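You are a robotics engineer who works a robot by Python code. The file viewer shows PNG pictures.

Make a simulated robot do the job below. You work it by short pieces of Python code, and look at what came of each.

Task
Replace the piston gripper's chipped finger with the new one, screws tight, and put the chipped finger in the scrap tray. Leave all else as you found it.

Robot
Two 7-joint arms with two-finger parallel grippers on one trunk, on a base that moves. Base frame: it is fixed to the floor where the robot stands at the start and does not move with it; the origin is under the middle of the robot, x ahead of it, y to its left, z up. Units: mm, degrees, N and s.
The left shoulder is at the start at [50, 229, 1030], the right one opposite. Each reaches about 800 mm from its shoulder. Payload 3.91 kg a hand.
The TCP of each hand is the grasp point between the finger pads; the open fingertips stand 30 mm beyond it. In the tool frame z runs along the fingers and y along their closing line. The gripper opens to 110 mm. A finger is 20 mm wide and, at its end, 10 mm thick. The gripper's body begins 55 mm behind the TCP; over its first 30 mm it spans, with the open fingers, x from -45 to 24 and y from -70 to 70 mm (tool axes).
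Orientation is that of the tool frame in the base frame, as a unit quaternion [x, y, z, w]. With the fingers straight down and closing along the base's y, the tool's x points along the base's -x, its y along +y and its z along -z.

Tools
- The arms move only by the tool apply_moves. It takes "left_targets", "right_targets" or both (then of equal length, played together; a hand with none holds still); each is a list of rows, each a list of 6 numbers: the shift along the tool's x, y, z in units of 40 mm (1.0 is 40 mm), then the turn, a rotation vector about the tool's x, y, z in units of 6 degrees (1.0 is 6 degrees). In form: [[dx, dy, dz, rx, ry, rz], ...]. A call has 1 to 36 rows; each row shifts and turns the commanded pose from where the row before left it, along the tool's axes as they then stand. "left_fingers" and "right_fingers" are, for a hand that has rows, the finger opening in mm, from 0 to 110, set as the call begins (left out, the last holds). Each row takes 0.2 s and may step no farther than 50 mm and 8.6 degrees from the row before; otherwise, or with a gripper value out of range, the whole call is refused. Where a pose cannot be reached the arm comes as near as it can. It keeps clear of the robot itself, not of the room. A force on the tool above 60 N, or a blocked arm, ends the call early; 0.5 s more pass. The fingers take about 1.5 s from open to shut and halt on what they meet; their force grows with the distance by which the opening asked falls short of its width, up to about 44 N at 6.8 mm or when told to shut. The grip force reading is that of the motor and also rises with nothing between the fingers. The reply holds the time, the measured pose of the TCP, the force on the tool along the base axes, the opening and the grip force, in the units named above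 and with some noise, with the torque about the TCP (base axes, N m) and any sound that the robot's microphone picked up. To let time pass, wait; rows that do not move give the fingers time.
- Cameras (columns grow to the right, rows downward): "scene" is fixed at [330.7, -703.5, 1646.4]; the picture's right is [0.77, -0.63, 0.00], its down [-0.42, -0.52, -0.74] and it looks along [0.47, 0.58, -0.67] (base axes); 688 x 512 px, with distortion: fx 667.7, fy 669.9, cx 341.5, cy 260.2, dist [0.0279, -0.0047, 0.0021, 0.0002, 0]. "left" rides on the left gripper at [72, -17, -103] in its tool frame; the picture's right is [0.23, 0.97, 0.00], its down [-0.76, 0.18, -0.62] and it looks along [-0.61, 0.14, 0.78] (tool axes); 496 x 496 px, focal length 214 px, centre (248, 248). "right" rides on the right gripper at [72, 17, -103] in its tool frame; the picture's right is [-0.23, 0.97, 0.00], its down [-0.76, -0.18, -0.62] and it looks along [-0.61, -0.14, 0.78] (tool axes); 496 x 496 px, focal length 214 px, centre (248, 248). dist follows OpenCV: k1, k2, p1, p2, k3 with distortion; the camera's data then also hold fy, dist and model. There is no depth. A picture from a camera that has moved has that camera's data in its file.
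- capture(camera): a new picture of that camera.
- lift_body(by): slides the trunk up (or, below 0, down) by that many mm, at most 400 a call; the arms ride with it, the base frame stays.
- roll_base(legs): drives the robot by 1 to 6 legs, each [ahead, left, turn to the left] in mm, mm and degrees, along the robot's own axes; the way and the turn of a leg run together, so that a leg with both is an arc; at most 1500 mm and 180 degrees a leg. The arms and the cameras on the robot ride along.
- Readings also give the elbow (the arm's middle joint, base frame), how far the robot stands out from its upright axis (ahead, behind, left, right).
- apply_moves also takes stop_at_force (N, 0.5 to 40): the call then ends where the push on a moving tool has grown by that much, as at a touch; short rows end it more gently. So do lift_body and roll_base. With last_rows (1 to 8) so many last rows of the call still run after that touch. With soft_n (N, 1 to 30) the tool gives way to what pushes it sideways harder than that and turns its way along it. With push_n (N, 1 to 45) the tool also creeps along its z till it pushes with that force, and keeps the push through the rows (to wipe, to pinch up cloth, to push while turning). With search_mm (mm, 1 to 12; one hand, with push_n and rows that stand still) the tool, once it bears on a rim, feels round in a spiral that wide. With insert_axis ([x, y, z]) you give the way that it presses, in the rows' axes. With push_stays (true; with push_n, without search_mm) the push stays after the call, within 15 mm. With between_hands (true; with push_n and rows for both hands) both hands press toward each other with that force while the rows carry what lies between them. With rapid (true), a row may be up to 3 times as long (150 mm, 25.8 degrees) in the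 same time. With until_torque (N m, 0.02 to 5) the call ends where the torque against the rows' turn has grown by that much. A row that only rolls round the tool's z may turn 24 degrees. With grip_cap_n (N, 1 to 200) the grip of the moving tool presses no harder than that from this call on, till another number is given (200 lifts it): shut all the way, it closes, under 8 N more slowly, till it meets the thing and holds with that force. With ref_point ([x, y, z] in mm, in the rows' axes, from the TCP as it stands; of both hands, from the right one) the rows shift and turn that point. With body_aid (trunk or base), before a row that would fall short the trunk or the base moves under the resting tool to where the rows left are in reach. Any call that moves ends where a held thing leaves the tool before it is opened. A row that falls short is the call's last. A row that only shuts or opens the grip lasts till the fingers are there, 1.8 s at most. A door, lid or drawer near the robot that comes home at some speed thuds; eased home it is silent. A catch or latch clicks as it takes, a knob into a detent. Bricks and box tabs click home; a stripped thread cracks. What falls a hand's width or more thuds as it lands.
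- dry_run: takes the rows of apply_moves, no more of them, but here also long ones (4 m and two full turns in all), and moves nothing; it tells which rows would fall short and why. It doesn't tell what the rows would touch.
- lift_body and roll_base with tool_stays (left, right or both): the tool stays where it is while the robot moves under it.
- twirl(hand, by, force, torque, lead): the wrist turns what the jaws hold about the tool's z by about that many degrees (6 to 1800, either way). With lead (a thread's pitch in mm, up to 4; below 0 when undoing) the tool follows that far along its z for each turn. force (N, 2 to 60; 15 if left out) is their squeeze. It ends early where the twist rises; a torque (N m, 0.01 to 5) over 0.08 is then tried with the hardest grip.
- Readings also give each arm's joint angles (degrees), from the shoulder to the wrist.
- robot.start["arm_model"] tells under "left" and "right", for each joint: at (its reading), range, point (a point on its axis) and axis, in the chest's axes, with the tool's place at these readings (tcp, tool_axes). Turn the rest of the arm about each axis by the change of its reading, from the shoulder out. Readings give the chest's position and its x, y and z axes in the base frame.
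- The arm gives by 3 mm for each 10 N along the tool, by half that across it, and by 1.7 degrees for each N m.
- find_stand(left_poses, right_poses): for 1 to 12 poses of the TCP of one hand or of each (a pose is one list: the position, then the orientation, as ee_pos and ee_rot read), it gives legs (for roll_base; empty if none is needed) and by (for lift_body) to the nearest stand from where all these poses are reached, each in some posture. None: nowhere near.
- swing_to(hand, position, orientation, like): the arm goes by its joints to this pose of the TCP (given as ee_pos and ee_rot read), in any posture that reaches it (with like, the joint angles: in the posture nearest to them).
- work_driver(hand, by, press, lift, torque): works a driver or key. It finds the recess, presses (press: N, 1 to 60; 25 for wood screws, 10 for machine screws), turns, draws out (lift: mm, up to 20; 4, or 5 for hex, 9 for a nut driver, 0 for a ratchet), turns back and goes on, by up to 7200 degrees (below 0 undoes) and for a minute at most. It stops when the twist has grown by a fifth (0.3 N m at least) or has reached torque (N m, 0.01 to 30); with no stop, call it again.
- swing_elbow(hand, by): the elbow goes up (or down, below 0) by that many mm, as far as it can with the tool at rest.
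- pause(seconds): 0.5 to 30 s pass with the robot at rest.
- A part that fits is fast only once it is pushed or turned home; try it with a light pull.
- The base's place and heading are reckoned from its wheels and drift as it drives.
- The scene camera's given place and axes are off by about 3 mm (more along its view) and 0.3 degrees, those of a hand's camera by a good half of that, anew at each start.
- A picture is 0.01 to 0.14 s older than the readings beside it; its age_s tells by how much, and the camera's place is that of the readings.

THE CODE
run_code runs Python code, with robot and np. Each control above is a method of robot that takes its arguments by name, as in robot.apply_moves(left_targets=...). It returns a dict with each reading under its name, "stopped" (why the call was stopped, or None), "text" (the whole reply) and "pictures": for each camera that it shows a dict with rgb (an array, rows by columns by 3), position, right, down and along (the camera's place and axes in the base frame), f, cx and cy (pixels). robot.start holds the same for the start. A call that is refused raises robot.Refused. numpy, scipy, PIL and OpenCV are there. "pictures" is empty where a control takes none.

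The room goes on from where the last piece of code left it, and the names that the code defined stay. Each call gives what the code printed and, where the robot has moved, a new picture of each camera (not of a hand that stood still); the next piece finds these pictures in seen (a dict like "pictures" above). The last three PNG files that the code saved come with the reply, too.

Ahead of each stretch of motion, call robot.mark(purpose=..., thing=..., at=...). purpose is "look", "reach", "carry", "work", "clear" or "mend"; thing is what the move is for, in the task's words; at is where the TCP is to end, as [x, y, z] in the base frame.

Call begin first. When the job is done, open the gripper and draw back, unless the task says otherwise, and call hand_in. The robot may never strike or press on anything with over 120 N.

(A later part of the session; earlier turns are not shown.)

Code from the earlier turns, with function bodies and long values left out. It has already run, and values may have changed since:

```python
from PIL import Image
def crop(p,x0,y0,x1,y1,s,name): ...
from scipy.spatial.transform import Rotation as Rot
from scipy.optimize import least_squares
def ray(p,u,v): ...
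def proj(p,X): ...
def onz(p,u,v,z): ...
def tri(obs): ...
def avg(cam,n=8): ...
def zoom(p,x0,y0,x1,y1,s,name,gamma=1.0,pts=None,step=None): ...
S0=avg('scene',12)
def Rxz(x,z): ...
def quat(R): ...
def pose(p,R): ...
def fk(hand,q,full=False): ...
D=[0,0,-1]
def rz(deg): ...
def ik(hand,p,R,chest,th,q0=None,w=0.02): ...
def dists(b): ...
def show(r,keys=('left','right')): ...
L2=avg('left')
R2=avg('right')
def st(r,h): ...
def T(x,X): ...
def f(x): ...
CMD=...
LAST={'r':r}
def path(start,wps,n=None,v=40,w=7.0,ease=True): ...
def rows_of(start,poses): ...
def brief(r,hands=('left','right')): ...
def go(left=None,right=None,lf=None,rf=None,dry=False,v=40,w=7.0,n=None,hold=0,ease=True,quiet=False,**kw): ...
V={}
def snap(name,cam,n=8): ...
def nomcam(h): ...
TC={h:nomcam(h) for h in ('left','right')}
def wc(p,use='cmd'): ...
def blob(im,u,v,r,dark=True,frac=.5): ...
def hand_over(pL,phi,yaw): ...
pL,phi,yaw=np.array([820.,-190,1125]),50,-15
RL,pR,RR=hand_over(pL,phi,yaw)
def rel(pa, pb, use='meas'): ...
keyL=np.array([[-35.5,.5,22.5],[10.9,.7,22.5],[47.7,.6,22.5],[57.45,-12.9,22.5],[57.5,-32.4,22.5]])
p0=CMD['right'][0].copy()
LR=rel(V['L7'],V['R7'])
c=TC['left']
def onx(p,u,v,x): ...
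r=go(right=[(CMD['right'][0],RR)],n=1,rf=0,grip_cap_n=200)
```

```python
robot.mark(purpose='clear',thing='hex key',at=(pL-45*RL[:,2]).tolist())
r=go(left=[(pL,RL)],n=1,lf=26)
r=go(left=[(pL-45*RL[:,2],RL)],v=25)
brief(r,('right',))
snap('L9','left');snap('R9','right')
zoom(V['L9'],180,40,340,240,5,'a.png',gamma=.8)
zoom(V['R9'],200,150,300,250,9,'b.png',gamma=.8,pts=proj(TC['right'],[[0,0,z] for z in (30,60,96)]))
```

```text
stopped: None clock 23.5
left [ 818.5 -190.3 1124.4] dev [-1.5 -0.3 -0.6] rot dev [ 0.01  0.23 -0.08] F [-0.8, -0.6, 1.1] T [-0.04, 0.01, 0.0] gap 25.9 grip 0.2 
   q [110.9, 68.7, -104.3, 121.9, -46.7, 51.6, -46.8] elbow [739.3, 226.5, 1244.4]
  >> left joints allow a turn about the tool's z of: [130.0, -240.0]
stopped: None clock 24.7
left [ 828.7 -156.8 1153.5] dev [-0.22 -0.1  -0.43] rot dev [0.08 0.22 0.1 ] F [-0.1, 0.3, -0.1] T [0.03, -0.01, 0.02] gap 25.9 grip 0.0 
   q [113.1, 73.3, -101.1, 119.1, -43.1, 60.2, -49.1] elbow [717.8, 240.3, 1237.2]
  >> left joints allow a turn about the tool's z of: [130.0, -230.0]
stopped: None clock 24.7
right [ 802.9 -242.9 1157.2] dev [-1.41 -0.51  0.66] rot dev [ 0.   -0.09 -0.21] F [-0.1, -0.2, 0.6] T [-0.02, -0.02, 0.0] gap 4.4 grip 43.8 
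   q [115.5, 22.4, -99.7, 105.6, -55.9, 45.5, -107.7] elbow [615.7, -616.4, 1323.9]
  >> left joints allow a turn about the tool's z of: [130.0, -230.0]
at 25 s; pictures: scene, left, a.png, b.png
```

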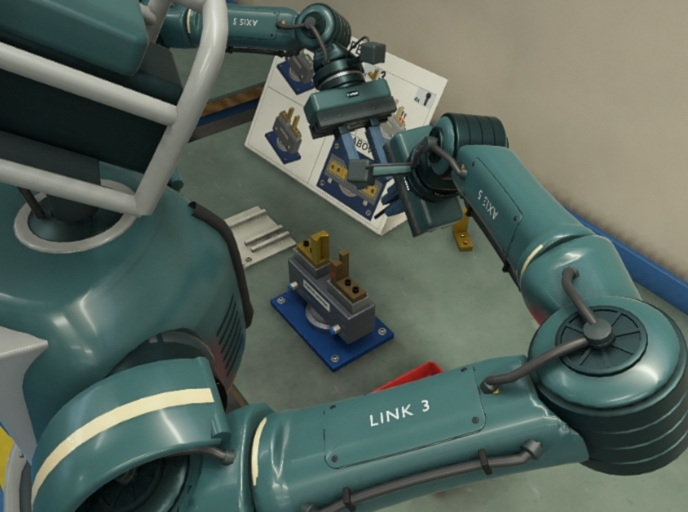

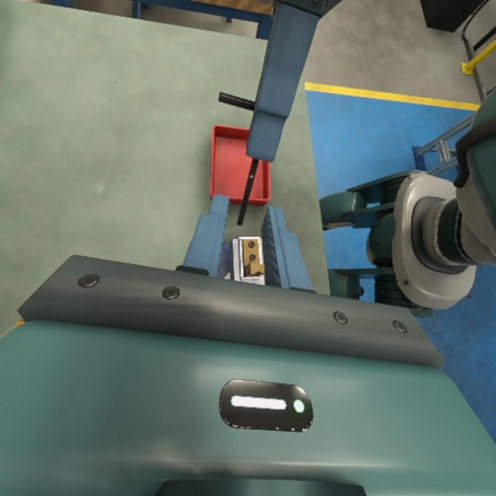

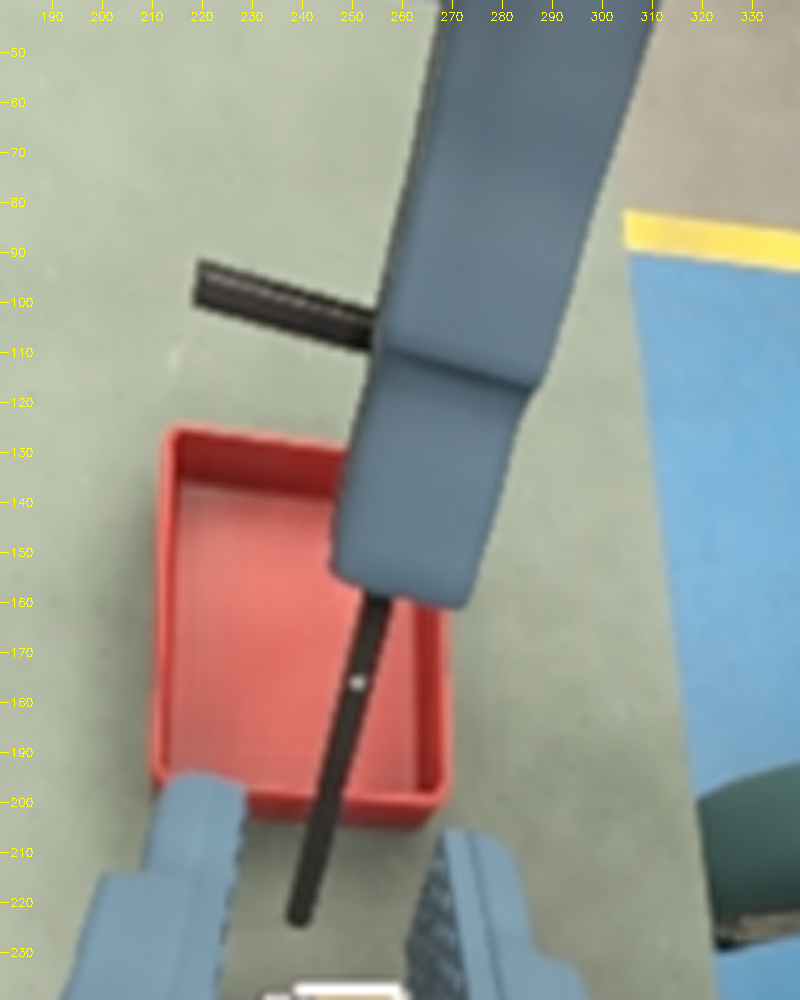

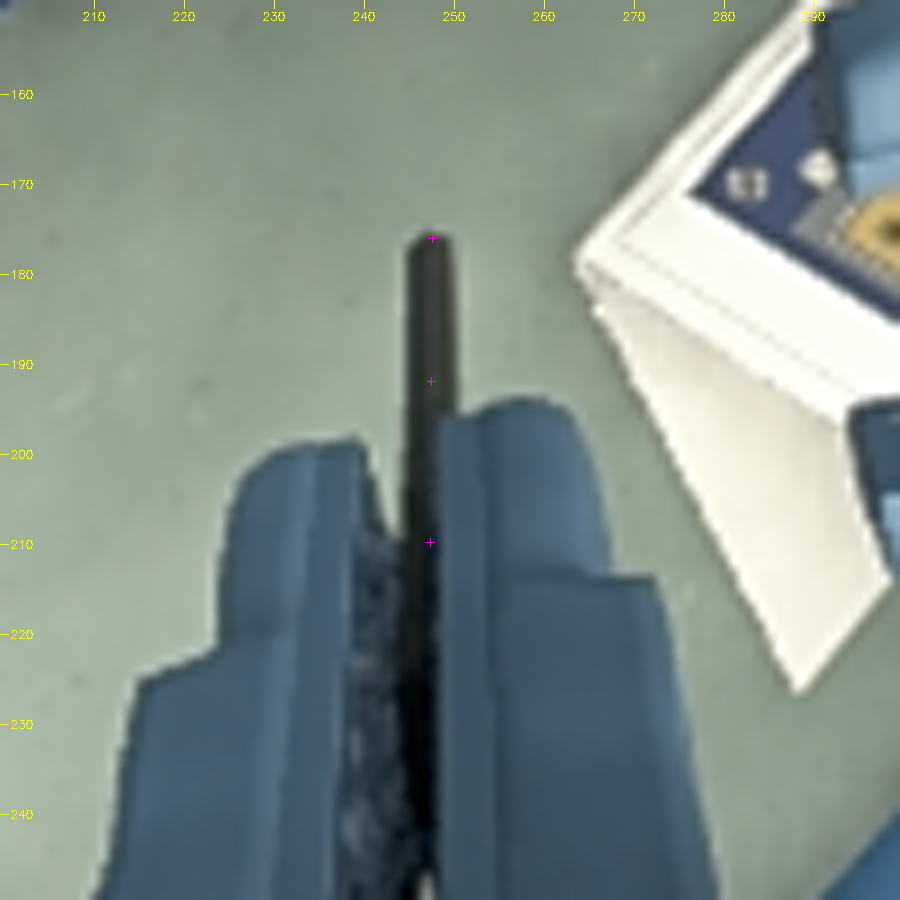

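```python
c=TC['left'];LR=rel(V['L9'],V['R9'])
K=np.array([onz(c,u,v,66.5) for u,v in [(239.2,224.6),(251.2,176),(255,160),(218.8,96),(250,105)]]);print(K,LR(K))
F=np.array([onz(c,u,v,z) for u,v,z in [(245.7,150,64),(256,98,64),(266.5,42,64),(274.5,156,54),(283,124,54)]]);print(F)
print(proj(TC['right'],[[2.3,0,z] for z in (93,94,95,96)]))
zoom(V['R6'],165,95,235,150,14,'a.png',gamma=.7)
zoom(V['R9'],155,105,225,160,14,'b.png',gamma=.7)
zoom(V['L9'],220,230,280,290,14,'c.png',gamma=.7)
```

```text
[[-33.05   1.47  66.5 ]
 [ 13.56   1.6   66.5 ]
 [ 26.1    1.52  66.5 ]
 [ 59.21 -30.9   66.5 ]
 [ 59.06 -10.25  66.5 ]] [[ -0.61  -0.08  93.66]
 [ -0.85  -0.08  47.05]
 [ -1.02  -0.08  34.51]
 [-33.69  -0.06   1.65]
 [-13.05  -0.07   1.64]]
[[32.03 -7.02 64.  ]
 [63.74 -7.46 64.  ]
 [90.03 -8.15 64.  ]
 [35.2  12.84 54.  ]
 [55.   12.25 54.  ]]
[[246.96 174.77]
 [246.97 174.38]
 [246.97 174.01]
 [246.97 173.63]]
at 25 s; pictures: a.png, b.png, c.png
```

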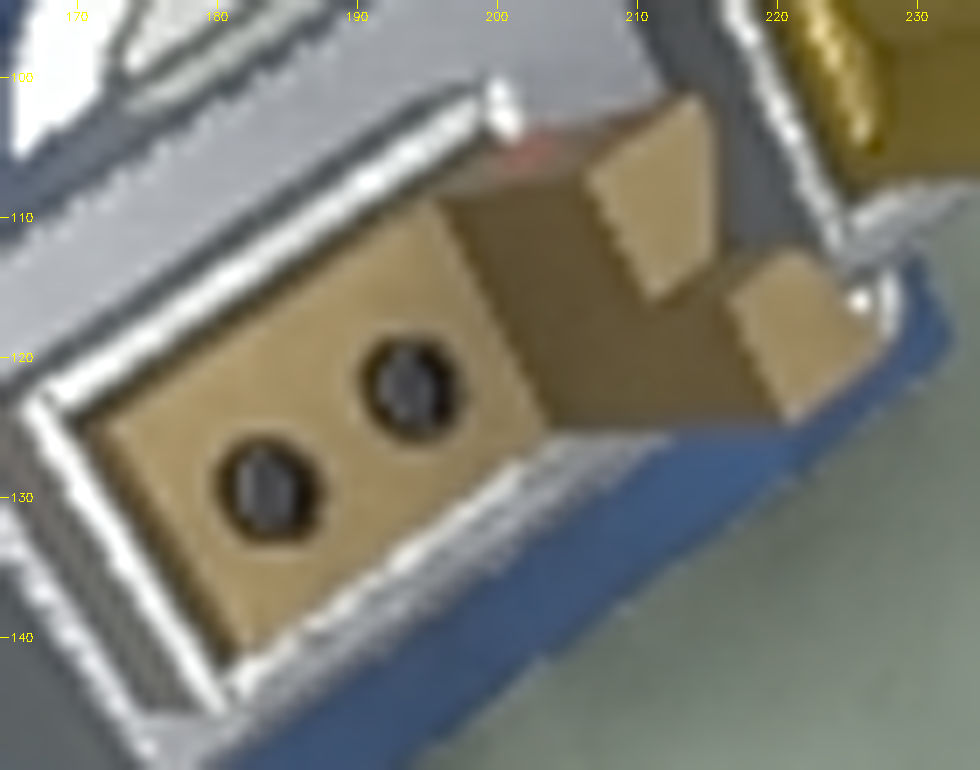

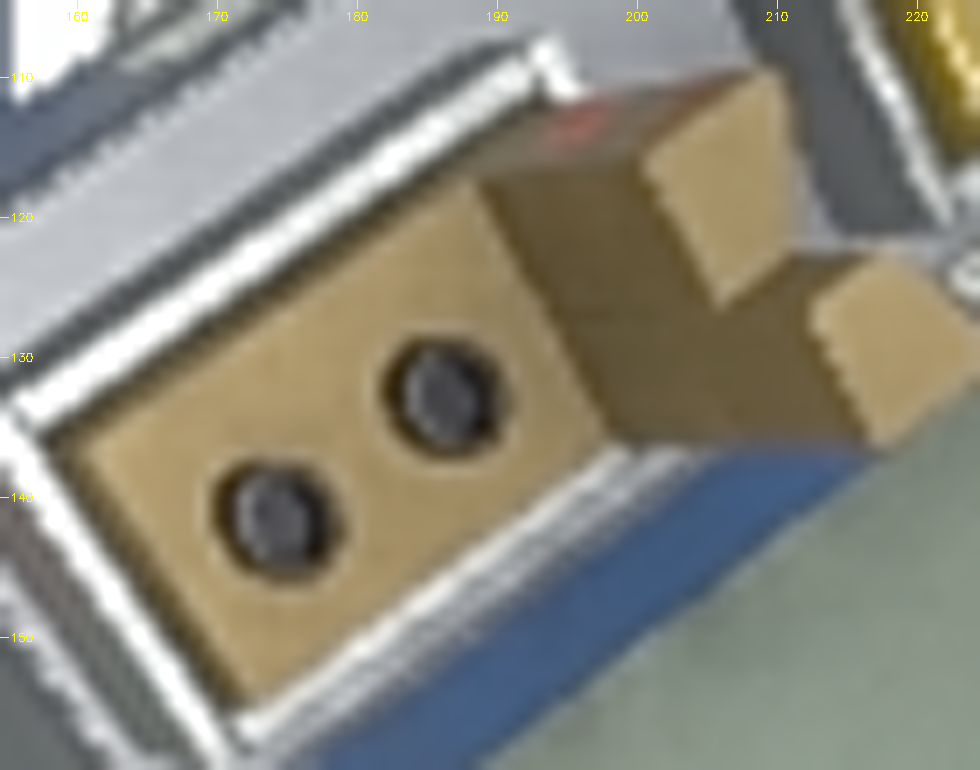

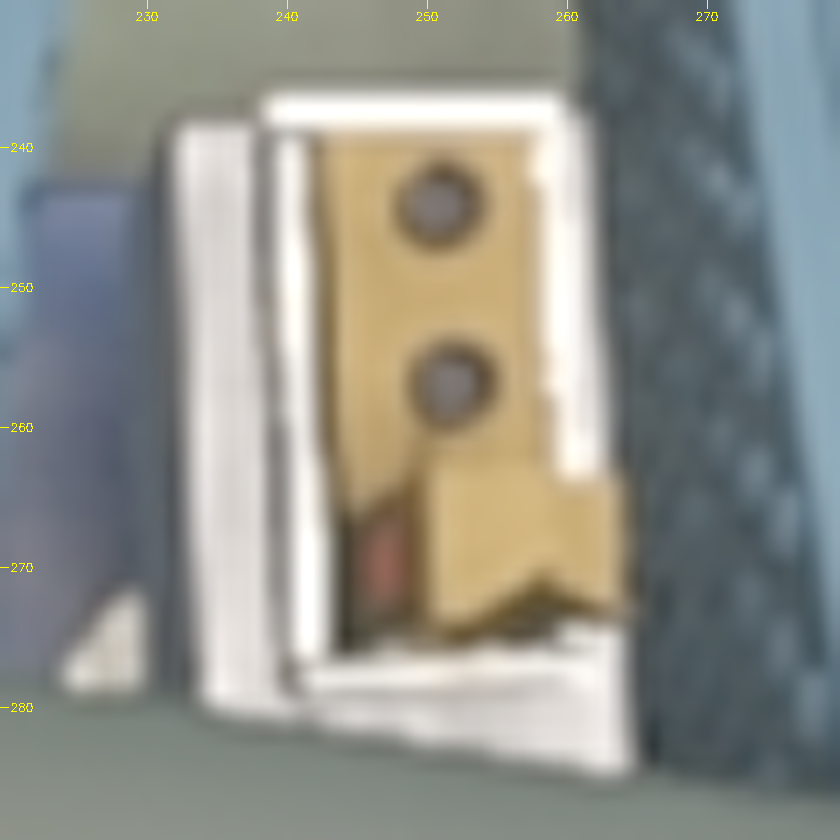

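```python
TIP=np.array([-0.7,0,93.8])
L2.update(cam='left',meas=(np.array([857.1,-293.4,1283.9]),Rot.from_quat([0.156,0.988,0.001,0]).as_matrix()));V['L2']=L2
R2.update(cam='right',meas=(np.array([675.9,-531.5,1325.5]),Rot.from_quat([0.155,0.988,0,0]).as_matrix()));V['R2']=R2
M=lambda n: wc(V[n],'meas')
OB={'so':dict(L2=(312.7,73),R2=(461,67.9),R6=(183.7,129.5),R9=(174.3,141.6),L9=(250.8,244.2)),
    'si':dict(L2=(325.3,72.4),R2=(474.7,60.7),R6=(193.9,122.3),R9=(186.2,132.9),L9=(251.8,256.9))}
for k,o in OB.items():
    print(k,tri([(M(n),*v) for n,v in o.items()]))
    print('  near',tri([(M(n),*o[n]) for n in ('R6','R9','L9')]))
    print('  right only',tri([(M(n),*o[n]) for n in ('R2','R6','R9')]))
c=M('R9')
for z in (963,966):print(z,[onz(c,u,v,z) for u,v in [(160.3,136.5),(173,154.5),(188,117),(198.3,136)]])
print('top',tri([(c,216.8,136.8),(M('L9'),250,262.5),(M('R6'),221,125)]))
```

```text
so (array([ 785.15, -186.71,  969.31]), [array([ 0.18, -1.24]), array([-0.49,  1.33]), array([-0.02,  0.14]), array([0.02, 0.13]), array([0.27, 0.53])])
  near (array([ 785.12, -187.04,  969.95]), [array([-0.01,  0.25]), array([0.01, 0.28]), array([0.34, 0.23])])
  right only (array([ 784.57, -186.39,  969.26]), [array([-0.28,  0.81]), array([-0.12, -0.4 ]), array([-0.12, -0.49])])
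si (array([ 786.03, -167.8 ,  969.4 ]), [array([ 0.28, -1.26]), array([-0.49,  1.35]), array([-0.14,  0.03]), array([0.02, 0.11]), array([0.13, 0.46])])
  near (array([ 785.99, -168.14,  970.2 ]), [array([-0.07,  0.12]), array([0.08, 0.24]), array([0.24, 0.15])])
  right only (array([ 785.69, -167.16,  968.71]), [array([-0.35,  0.87]), array([-0.17, -0.45]), array([-0.01, -0.47])])
963 [array([ 773.25, -195.19,  963.  ]), array([ 796.52, -195.66,  963.  ]), array([ 775.44, -152.04,  963.  ]), array([ 799.01, -153.31,  963.  ])]
966 [array([ 772.7 , -196.05,  966.  ]), array([ 795.71, -196.51,  966.  ]), array([ 774.86, -153.35,  966.  ]), array([ 798.18, -154.61,  966.  ])]
top (array([ 798.42, -155.95, 1013.64]), [array([0.42, 0.27]), array([0.24, 0.15]), array([-0.38,  0.06])])
at 25 s; pictures: none, as the robot has not moved
```

```python
SO=np.array([785.0,-186.8,972.0]);SI=np.array([785.9,-167.9,972.0])
Rd=Rxz(rz(-40)@[-1,0,0],D)
Rm=Rxz([-0.047,-1,0],D)
def over(S,h,R=None):
    R=Rd if R is None else R
    return S+[0,0,h]-R@TIP
LW=np.array([790.,70,1110])
robot.mark(purpose='carry',thing='hex key',at=over(SO,7).tolist())
kw=dict(left=[(CMD['left'][0]-40*RL[:,2],RL),(LW,Rm)],right=[(over(SO,35),Rd),(over(SO,7),Rd)])
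go(dry=True,**kw)
r=go(hold=1,lf=20,**kw)
p=snap('R10','right')
zoom(p,205,130,295,220,10,'a.png',gamma=.7,pts=proj(M('R10'),[SO,SI]))
```

```text
10 rows every row is in reach
stopped: None clock 27.3
left [ 788.    70.  1110.2] dev [-2.   0.   0.2] rot dev [-0.08  0.08 -0.06] F [0.1, 1.0, -0.5] T [0.02, 0.0, 0.01] gap 19.7 grip 0.0 
   q [117.8, 95.8, -93.1, 132.1, -74.9, 109.9, -35.8] elbow [616.6, 292.7, 1193.9]
right [ 785.1 -184.5 1071.4] dev [ 0.64  1.85 -1.4 ] rot dev [ 0.07 -0.15  0.12] F [0.1, -0.6, 0.4] T [0.0, 0.01, 0.0] gap 4.4 grip 43.5 
   q [126.0, -12.8, -113.1, 86.2, -49.1, 66.3, -75.3] elbow [652.4, -433.8, 1367.9]
  >> left joints allow a turn about the tool's z of: [130.0, -200.0]
  >> right joints allow a turn about the tool's z of: [80.0, -100.0]
at 27 s; pictures: scene, right, left, a.png
```

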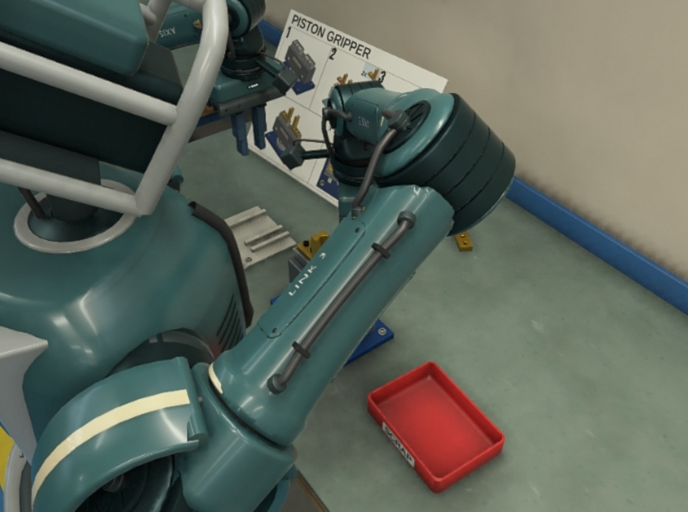

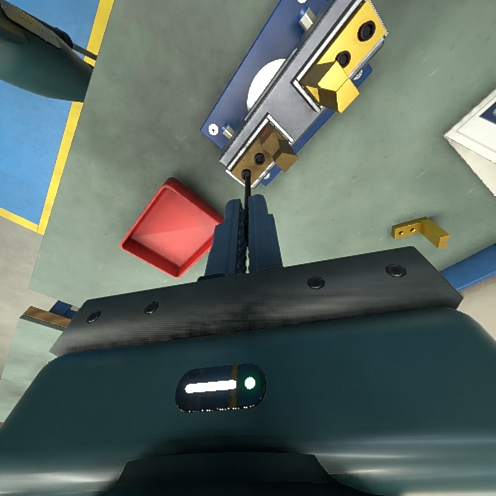

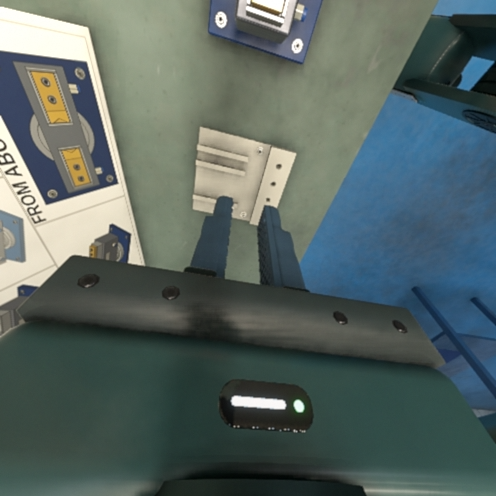

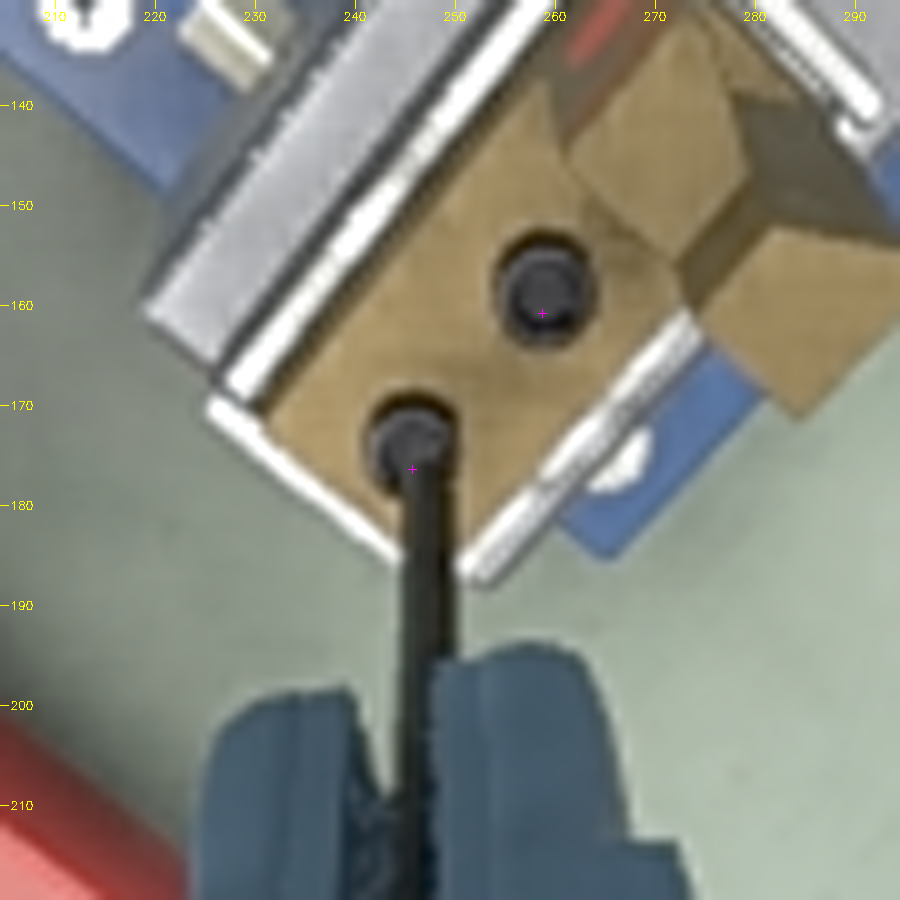

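```python
c=TC['right']
for z in (100,102,104):
    a=onz(c,245.7,174.1,z);b=onz(c,259.1,158.4,z);print(z,a,b,np.linalg.norm(a-b))
for k,uv in (('so',(245.7,174.1)),('si',(259.1,158.4))):
    OB[k]['R10']=uv;print(tri([(M(n),*v) for n,v in OB[k].items() if n not in ('L2','R2')]))
```

```text
100 [  0.77  -1.63 100.  ] [ 12.02  13.7  100.  ] 19.0175720303002
102 [  0.09  -1.81 102.  ] [ 11.45  13.67 102.  ] 19.203562954801914
104 [ -0.6   -1.99 104.  ] [ 10.87  13.64 104.  ] 19.38955387930363
(array([ 785.  , -186.62,  968.71]), [array([-0.22,  0.  ]), array([-0.2 , -0.05]), array([0.3 , 0.66]), array([0.16, 1.03])])
(array([ 785.96, -167.55,  968.84]), [array([-0.22, -0.11]), array([-0.07, -0.07]), array([0.12, 0.68]), array([-0.18,  1.12])])
at 27 s; pictures: none, as the robot has not moved
```

```python
robot.mark(purpose='work',thing="chipped finger's outer screw",at=over(SO,0).tolist())
r=go(right=[(CMD['right'][0]+Rd@[0.9,-1.7,0],Rd)],n=1,hold=1)
PSO=st(r,'right')[0].copy();CSO=CMD['right'][0].copy()
r=robot.work_driver(hand='right',by=-1800,press=10,lift=5,torque=4);LAST['r']=r
brief(r,('right',))
p=snap('R11','right')
zoom(p,205,130,295,220,10,'a.png',gamma=.7)
```

```text
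stopped: None clock 27.8
right [ 783.9 -186.5 1071.8] dev [ 1.22  0.57 -1.  ] rot dev [ 0.07 -0.15  0.12] F [-0.5, -0.6, 0.1] T [-0.02, -0.01, 0.0] gap 4.4 grip 44.2 
   q [126.2, -12.5, -113.0, 86.9, -49.1, 66.1, -75.1] elbow [651.2, -432.6, 1369.9]
  >> right joints allow a turn about the tool's z of: [80.0, -110.0]
stopped: None clock 80.9
right [ 784.7 -187.9 1074.3] dev [ 2.02 -0.83  1.5 ] rot dev [-0.1   0.43 73.35] F [0.0, -0.8, -0.3] T [-0.01, 0.0, -0.03] gap 4.4 grip 43.9 
   q [101.5, -7.7, -89.7, 86.3, -78.3, 89.8, -137.4] elbow [693.9, -471.9, 1261.2]
  >> turned: -261.0
at 81 s; pictures: scene, right, a.png
```

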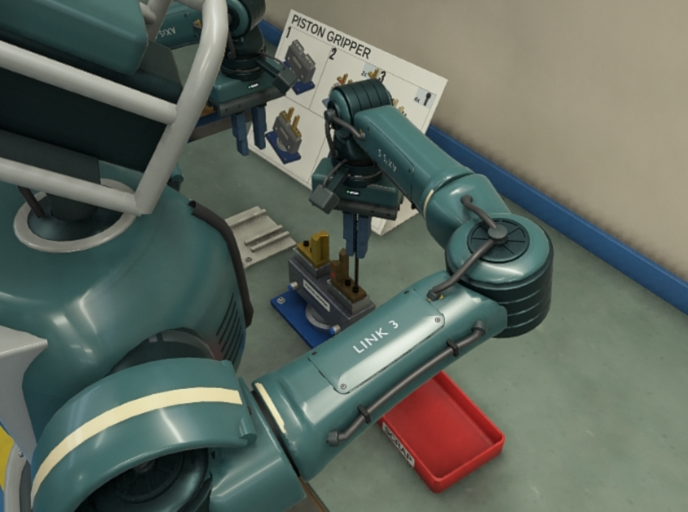

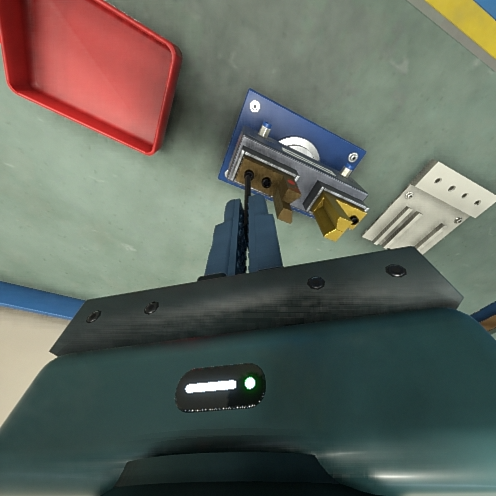

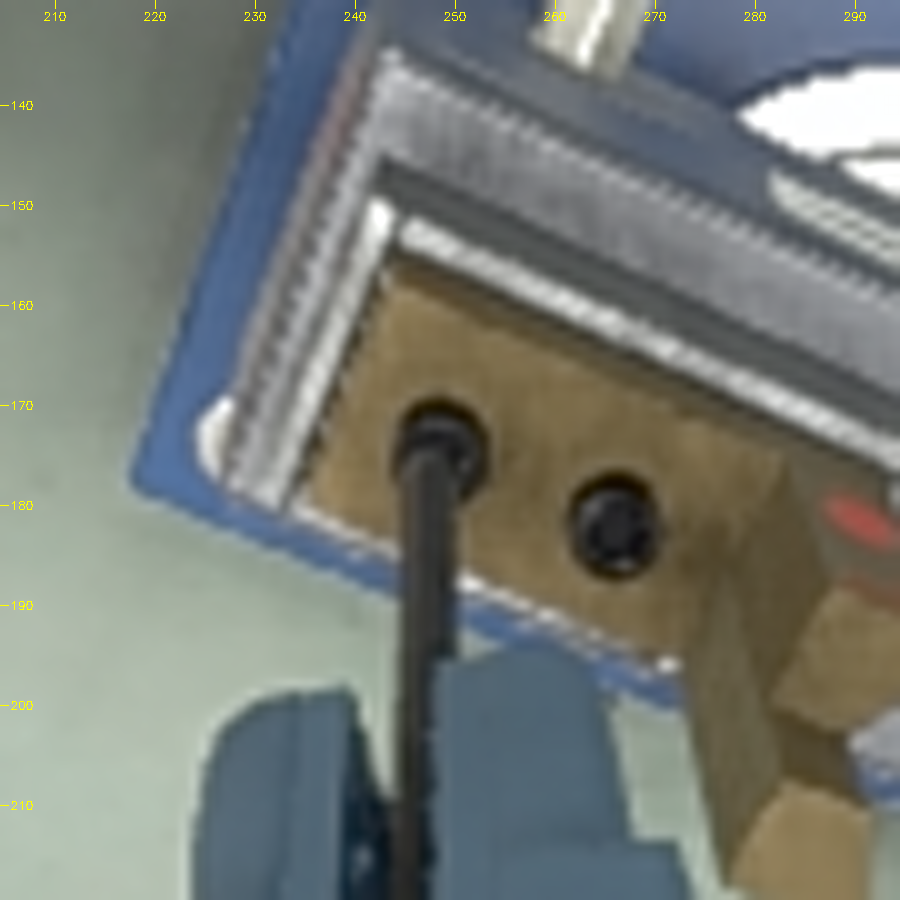

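```python
print(r['text'])
S2=avg('scene',12)
def pair(a,b,x0,y0,x1,y1,s,name,gamma=.7):
    zoom(a,x0,y0,x1,y1,s,'t1.png',gamma);zoom(b,x0,y0,x1,y1,s,'t2.png',gamma)
    Image.fromarray(np.concatenate([np.array(Image.open('t1.png')),np.array(Image.open('t2.png'))],1)).save(name)
    import os;os.remove('t1.png');os.remove('t2.png')
pair(S0,S2,335,262,375,305,14,'a.png')
c=TC['right']
for z in (102,104,106):
    a=onz(c,248.6,174.5,z);b=onz(c,266,182,z);print(z,a,b,np.linalg.norm(a-b))
```

```text
clock: 80.9
left_ee_pos: [788.0, 70.0, 1110.3]
left_ee_rot: [-0.69, 0.724, -0.001, -0.001]
left_force: [-0.9, 0.1, -0.2]
left_ft_torque: [0.01, 0.0, -0.01]
left_finger_gap: 19.7
left_grasp_force: 0.0
left_joint angles: [117.7, 95.8, -93.2, 132.2, -75.0, 109.7, -35.8]
left_elbow: [620.1, 295.9, 1196.1]
right_ee_pos: [784.7, -187.9, 1074.3]
right_ee_rot: [-0.287, 0.958, -0.002, -0.003]
right_force: [0.0, -0.8, -0.3]
right_ft_torque: [-0.01, 0.0, -0.03]
right_finger_gap: 4.4
right_grasp_force: 43.9
right_joint angles: [101.5, -7.7, -89.7, 86.3, -78.3, 89.8, -137.4]
right_elbow: [693.9, -471.9, 1261.2]
trunk travel left (down, up): [-421.0, 82.0]
robot x, y, heading: [416.1, -207.3, -17.9]
stands out: [409.0, 295.0, 601.0, 295.0]
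chest position: [413.8, -206.1, 1200.4]
chest axes: [[0.9514, -0.3078, 0.0], [0.3078, 0.9514, 0.0], [0.0, 0.0, 1.0]]
turned: -261.0
102 [ -0.93   0.84 102.  ] [-12.11  15.96 102.  ] 18.806292989662303
104 [ -1.62   0.68 104.  ] [-12.91  15.95 104.  ] 18.98843626316992
106 [ -2.32   0.52 106.  ] [-13.72  15.94 106.  ] 19.170579536677554
at 81 s; pictures: a.png
```

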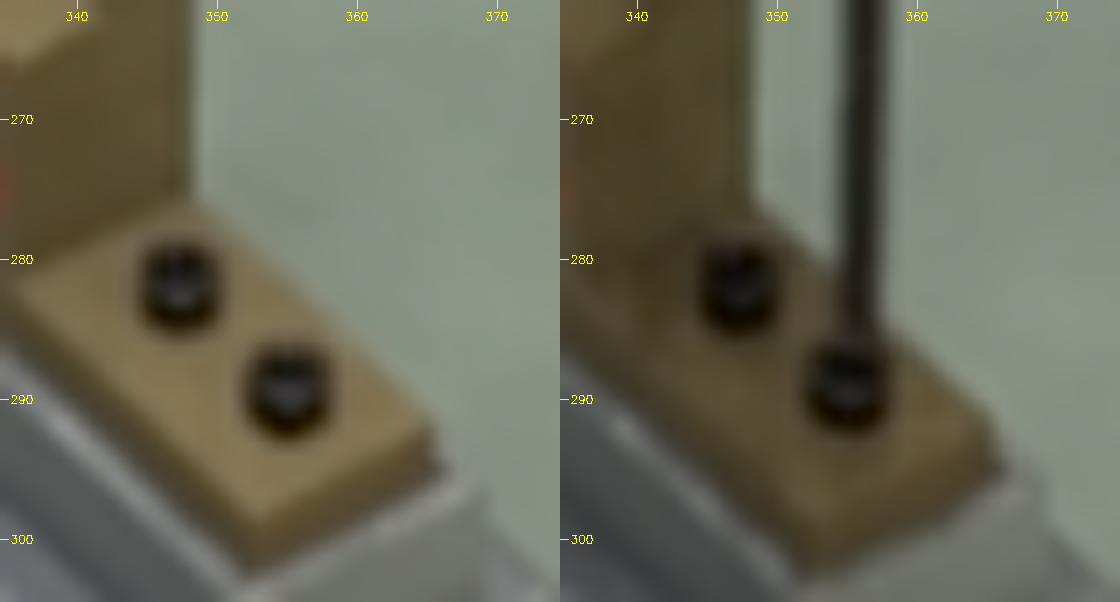

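```python
for a in (240,280,300,320):
    n=int(np.ceil(a/20));print(a,robot.dry_run(right_targets=[[0,0,0,0,0,a/n/6]]*n)['text'])
for a in (-20,-40,-60):
    print(a,robot.dry_run(right_targets=[[0,0,0,0,0,a/4/6]]*4)['text'])
```

```text
240 every row is in reach
280 every row is in reach
300 every row is in reach
320 every row is in reach
-20 every row is in reach
-40 right hand would fall short: row 4 (row 4: joint 7 at its end (1 is at the shoulder); short by 1.0 mm and 4.0 degrees; another posture of the arm reaches the last pose; with body_aid the robot looks for a place from which the rows are in reach)
-60 right hand would fall short: row 3, 4 (row 3: joint 7 at its end (1 is at the shoulder); short by 2.0 mm and 9.0 degrees; another posture of the arm reaches the last pose; with body_aid the robot looks for a place from which the rows are in reach)
at 81 s; pictures: scene
```

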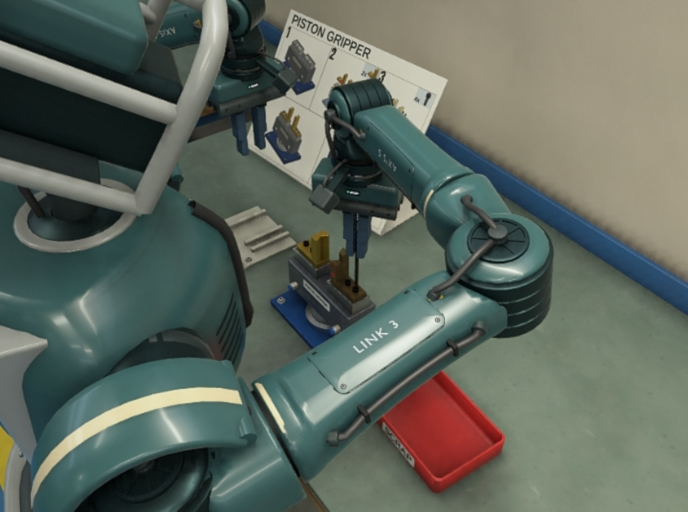

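```python
def sync(h):
    t,R=st(LAST['r'],h);CMD[h]=[t,R]
def heading(R): return np.degrees(np.arctan2(R[1,0],R[0,0]))
sync('right');print(heading(CMD['right'][1]))
def roll_rows(a,step=22):
    n=int(np.ceil(abs(a)/step))+1;w=np.ones(n);w[0]=w[-1]=.5
    return [[0,0,0,0,0,float(x)] for x in a*w/w.sum()/6]
def raw(h,rows,ref=None,quiet=False,**kw):
    if ref is not None: kw['ref_point']=[float(x) for x in ref]
    r=robot.apply_moves(**{h+'_targets':rows},**kw);LAST['r']=r
    p,R=CMD[h];e=np.zeros(3) if ref is None else np.array(ref,float)
    for x in rows:
        q=p+R@e+R@np.array(x[:3])*40;R=R@Rot.from_rotvec(np.radians(np.array(x[3:])*6)).as_matrix();p=q-R@e
    CMD[h]=[p,R]
    if not quiet: brief(r,(h,))
    return r
r=raw('right',roll_rows(150));p=snap('R12','right');zoom(p,205,130,295,220,8,'a.png',gamma=.7)
r=raw('right',roll_rows(150));p=snap('R13','right');zoom(p,205,130,295,220,8,'b.png',gamma=.7)
```

```text
-146.64582887318355
stopped: None clock 83.0
right [ 785.  -187.2 1073.4] dev [ 0.3  0.7 -0.9] rot dev [-0.12  0.01  0.66] F [-0.3, -1.0, 0.9] T [-0.01, 0.04, 0.0] gap 4.4 grip 43.7 
   q [104.0, -7.9, -91.8, 86.1, -75.7, 87.7, 11.7] elbow [692.6, -473.5, 1271.0]
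  >> right joints allow a turn about the tool's z of: [180.0, -180.0]
stopped: None clock 84.9
right [ 783.2 -188.4 1073.1] dev [-1.5 -0.5 -1.2] rot dev [ 0.23 -0.02  0.21] F [0.3, -0.2, 0.8] T [0.01, -0.05, 0.01] gap 4.4 grip 43.9 
   q [116.2, -9.1, -103.5, 86.5, -62.0, 75.7, 157.3] elbow [674.4, -461.2, 1329.1]
  >> right joints allow a turn about the tool's z of: [30.0, -330.0]
at 85 s; pictures: scene, right, a.png, b.png
```

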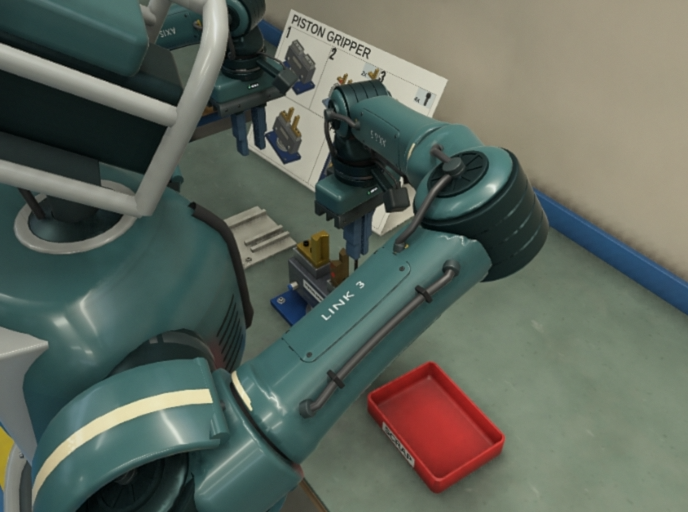

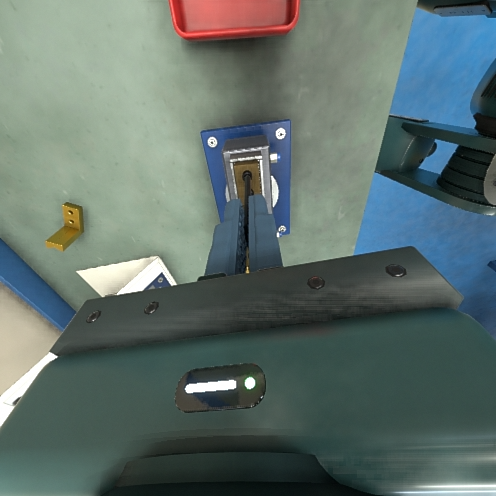

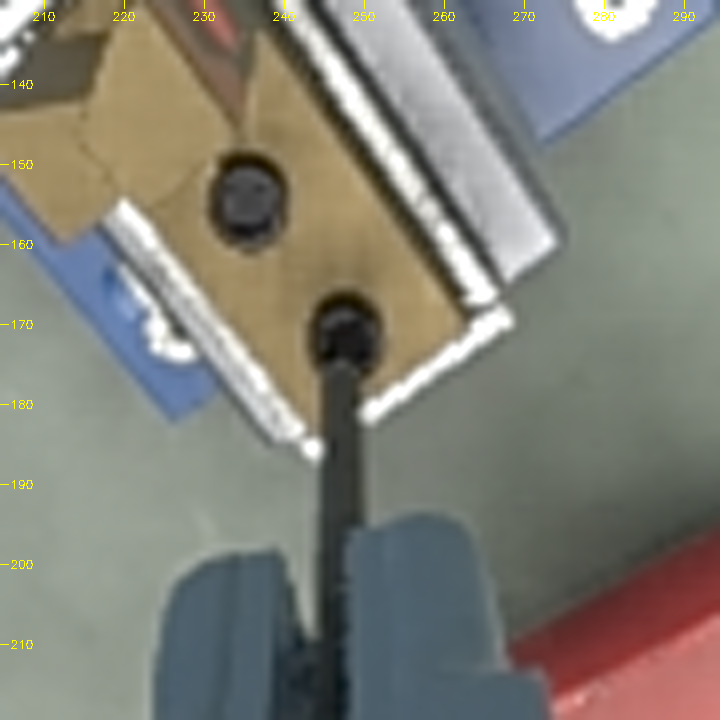

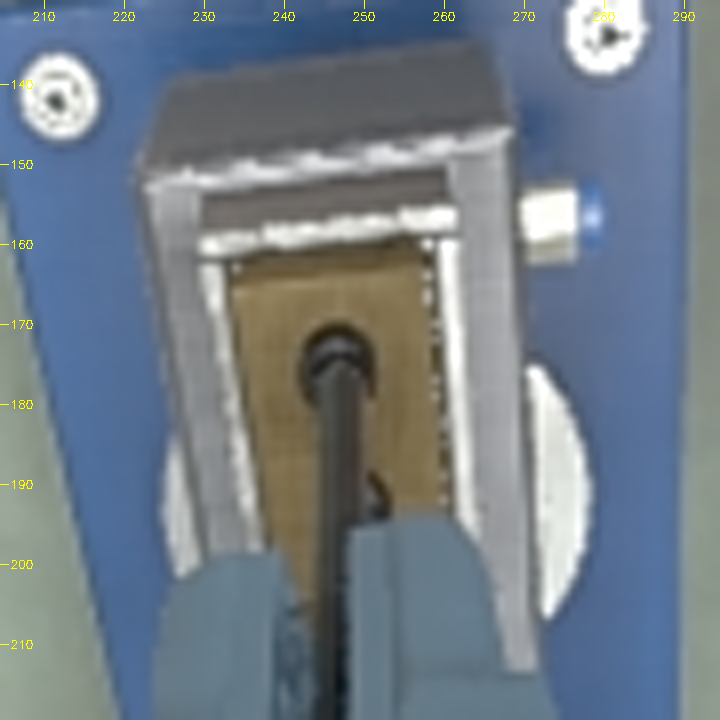

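```python
from scipy.ndimage import map_coordinates
from scipy.spatial import ConvexHull
def edgepts(im,u,v,r0,r1,angs,sign=1):
    g=im.astype(float);g=g[...,0]*.5+g[...,1]*.5
    out=[]
    for a in np.radians(angs):
        rr=np.arange(r0,r1,.1);pr=map_coordinates(g,[v+rr*np.sin(a),u+rr*np.cos(a)],order=3,mode='nearest')
        d=sign*np.gradient(pr);i=np.argmax(d);out.append((u+rr[i]*np.cos(a),v+rr[i]*np.sin(a)))
    return np.array(out)
def cyl_sd(c,X,R,H,pts,ax=(0,0,1)):
    t=np.linspace(0,2*np.pi,60,endpoint=False);ax=np.array(ax,float)
    e1=np.cross(ax,[0,1,0]);e1/=np.linalg.norm(e1);e2=np.cross(ax,e1)
    ring=R*(np.outer(np.cos(t),e1)+np.outer(np.sin(t),e2))
    q=proj(c,np.r_[X+ring,X+ring+H*ax]);h=ConvexHull(q)
    return (pts@h.equations[:,:2].T+h.equations[:,2]).max(1)
def fit_head(p,u,v,ztop,skip=(50,130),H=5,r0=2.5,r1=8,draw=None):
    c=TC[p['cam']];angs=[a for a in range(0,360,10) if not(skip and skip[0]<=a<=skip[1])]
    for it in range(2):
        pts=edgepts(p['rgb'],u,v,r0,r1,angs)
        X=onz(c,u,v,ztop+H/2)
        s=least_squares(lambda x:cyl_sd(c,np.array([x[0],x[1],ztop]),x[2],H,pts),[X[0],X[1],4.25],loss='soft_l1',f_scale=.2)
        u,v=proj(c,[s.x[0],s.x[1],ztop+H/2])[0]
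    if draw: zoom(p,int(u)-25,int(v)-25,int(u)+25,int(v)+25,14,draw,gamma=.7,pts=pts)
    return s.x,np.array([u,v]),np.std(s.fun)
for n,uv,zt in (('R10',(245.7,174.1),972),('R11',(248.6,174.5),972.6),('R12',(247.6,171),972.6),('R13',(246.5,175),972.6)):
    t,R=V[n]['meas'];x,c_,e=fit_head(V[n],*uv,t[2]-zt);print(n,x,c_,round(e,2),'world',t+R@[x[0],x[1],t[2]-zt],round(heading(R)))
for n,uv in (('R10',(259.1,158.4)),('R11',(266,182)),('R12',(235.6,154.6))):
    t,R=V[n]['meas'];x,c_,e=fit_head(V[n],*uv,t[2]-972,skip=None);print(n,x,c_,round(e,2),'world',t+R@[x[0],x[1],t[2]-972])
zoom(V['R9'],238,168,258,188,30,'a.png',pts=proj(TC['right'],[TIP+[2.31*np.cos(a),2.31*np.sin(a),0] for a in np.radians(np.arange(0,360,60))]))
```

```text
R10 [-0.02 -1.81  4.72] [245.73 174.24] 0.45 world [ 784.21 -185.78  972.  ] 140
R11 [-2.27  0.45  4.83] [248.51 175.12] 0.15 world [ 785.88 -186.85  972.59] -147
R12 [1.4  0.5  4.75] [247.72 171.77] 0.2 world [ 785.6  -186.94  972.59] 64
R13 [-2.08 -1.37  4.82] [246.67 175.78] 0.14 world [ 784.01 -186.4   972.59] -86
R10 [11.34 13.49  4.81] [258.94 158.59] 0.15 world [ 785.3  -166.75  972.02]
R11 [-13.42  15.88   4.74] [265.97 182.19] 0.24 world [ 786.71 -167.83  971.88]
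R12 [18.93 -6.91  4.77] [235.61 154.83] 0.37 world [ 786.62 -167.93  971.84]
at 85 s; pictures: a.png
```

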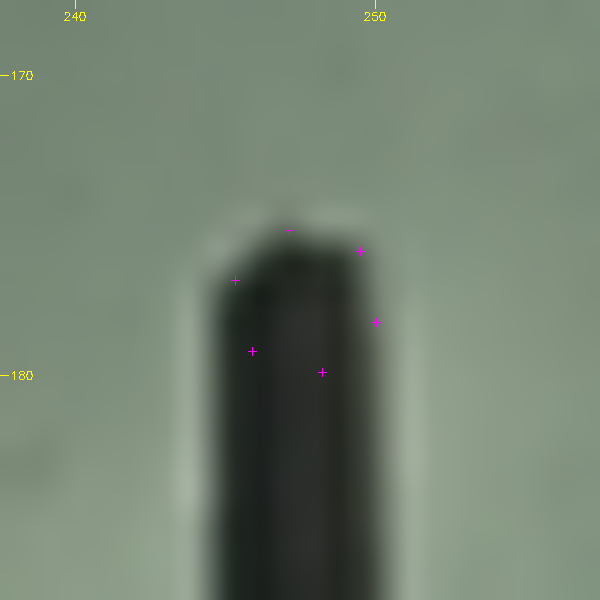

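```python
TIP=np.array([-0.8,0,93.8]);TIPC=np.array([-1.3,-0.3])
r=raw('right',[[-0.8/40,-1.05/40,3/40,0,0,0]],quiet=True)
r=raw('right',[[0,0,1.5/40,0,0,0]]*7,stop_at_force=5)
p=snap('R14','right');zoom(p,205,130,295,220,8,'a.png',gamma=.7)
```

```text
stopped: stopped in row 6 (right hand): the force on the tool changed by as much as was asked; the commanded pose now lies on the row's line, as far along as the tool got clock 87.0
right [ 784.8 -188.2 1067.3] dev [-0.84 -1.09  6.51] rot dev [ 0.23 -0.02  0.53] F [0.2, -0.2, 0.2] T [-0.02, -0.01, 0.0] gap 4.4 grip 44.5 
   q [115.7, -9.5, -104.0, 86.4, -62.5, 75.2, 157.2] elbow [673.7, -457.1, 1326.4]
  >> right joints allow a turn about the tool's z of: [30.0, -330.0]
  >> stopped in row 6 (right hand): the force on the tool changed by as much as was asked; the commanded pose now lies on the row's line, as far along as the tool got
at 87 s; pictures: scene, right, a.png
```

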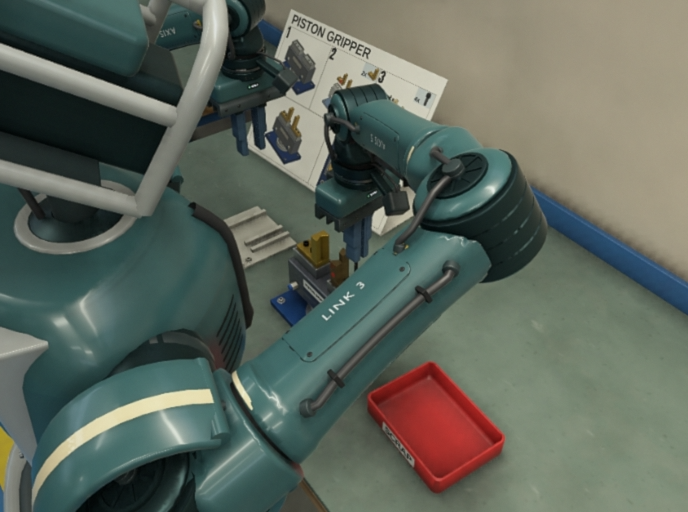

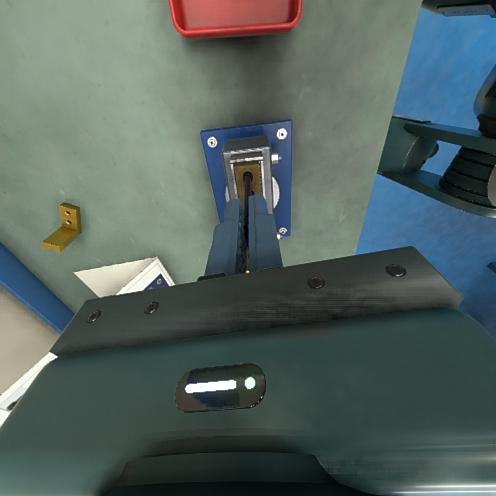

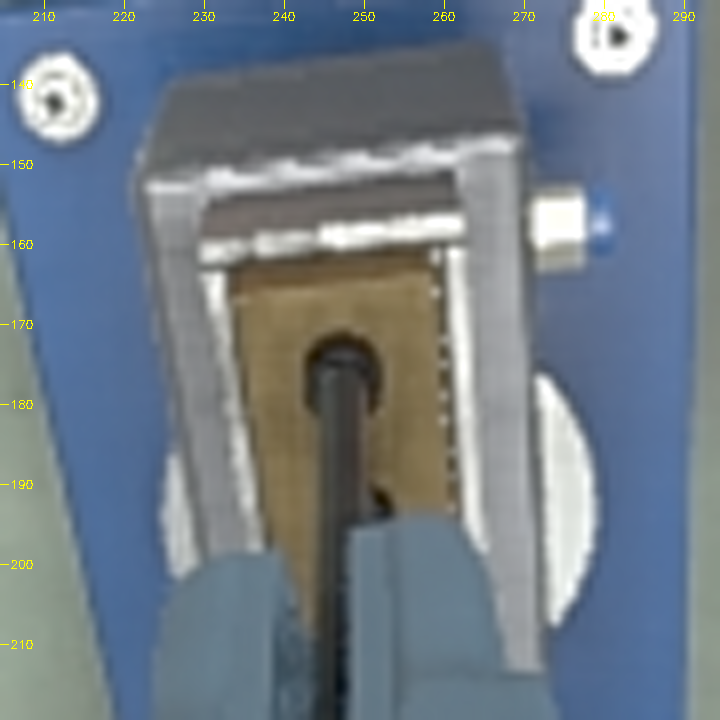

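```python
CMD['right'][0][2]=1067.3
x,c_,e=fit_head(V['R14'],247.3,176.8,93.8,H=6);print(x,c_,e)
r=raw('right',[[0,0,0,0,0,-5/6]]*14,ref=TIP,push_n=6)
p=snap('R15','right');zoom(p,205,130,295,220,8,'a.png',gamma=.7)
```

```text
[-1.2  -0.46  4.71] [247.36 177.02] 0.12240027848077827
stopped: None clock 90.3
right [ 785.5 -186.4 1066.7] dev [-0.86  0.15 -0.59] rot dev [-0.36 -0.16 -0.04] F [0.6, -1.0, 3.4] T [-0.03, -0.11, 0.05] gap 4.4 grip 43.6 
   q [109.0, -8.7, -97.7, 85.7, -70.3, 81.9, 90.3] elbow [687.0, -465.0, 1295.4]
  >> right joints allow a turn about the tool's z of: [100.0, -260.0]
at 90 s; pictures: scene, right, a.png
```

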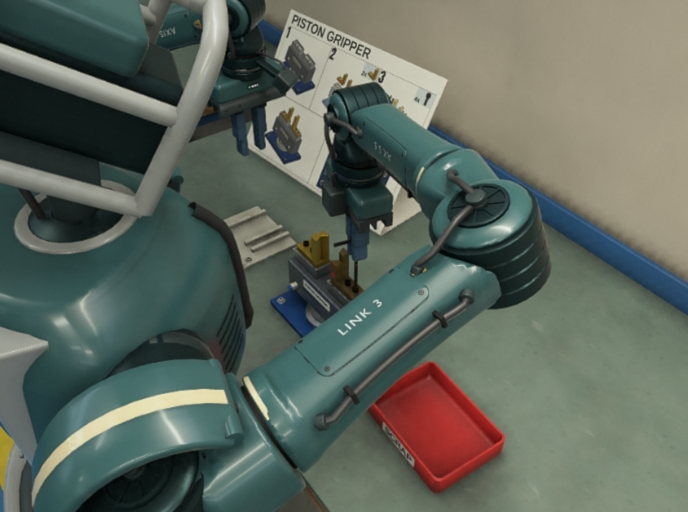

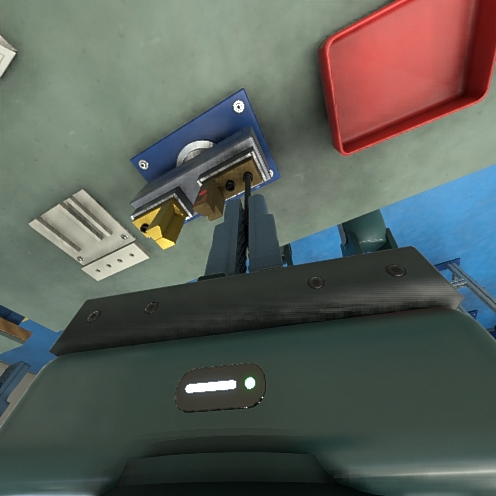

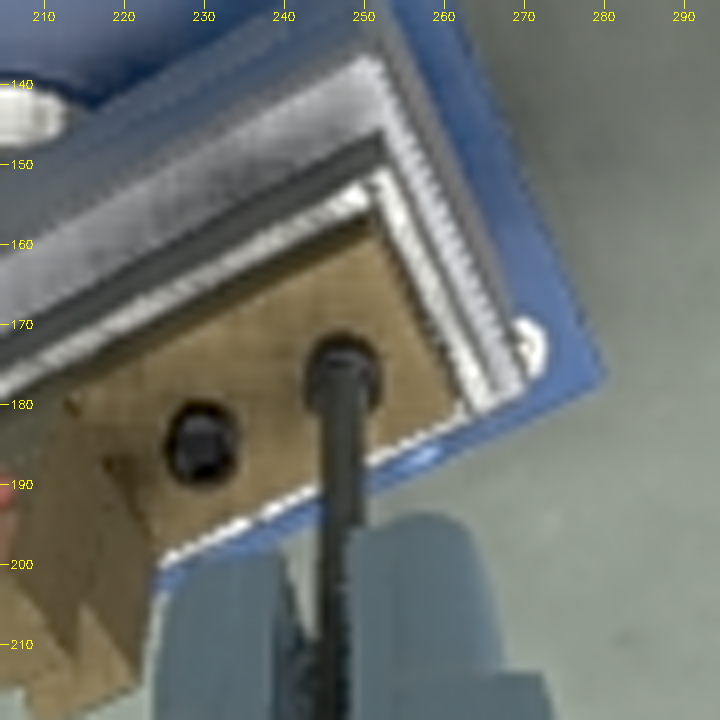

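```python
CMD['right'][0][2]=1066.0
r=raw('right',roll_rows(-230,15)+[[0]*6]*2,ref=TIP,push_n=6)
p=snap('R16','right');zoom(p,205,130,295,220,8,'b.png',gamma=.7)
S3=avg('scene',12);pair(S2,S3,335,262,375,305,14,'a.png')
```

```text
stopped: None clock 94.3
right [ 784.4 -187.4 1064.2] dev [-0.52 -0.64 -1.81] rot dev [0.   0.   0.61] F [-0.3, -0.9, 3.7] T [-0.04, -0.06, -0.01] gap 4.4 grip 43.8 
   q [96.5, -8.0, -86.1, 86.5, -83.7, 93.6, -136.9] elbow [698.4, -475.0, 1235.6]
  >> right joints allow a turn about the tool's z of: [330.0, -30.0]
at 94 s; pictures: scene, right, b.png, a.png
```

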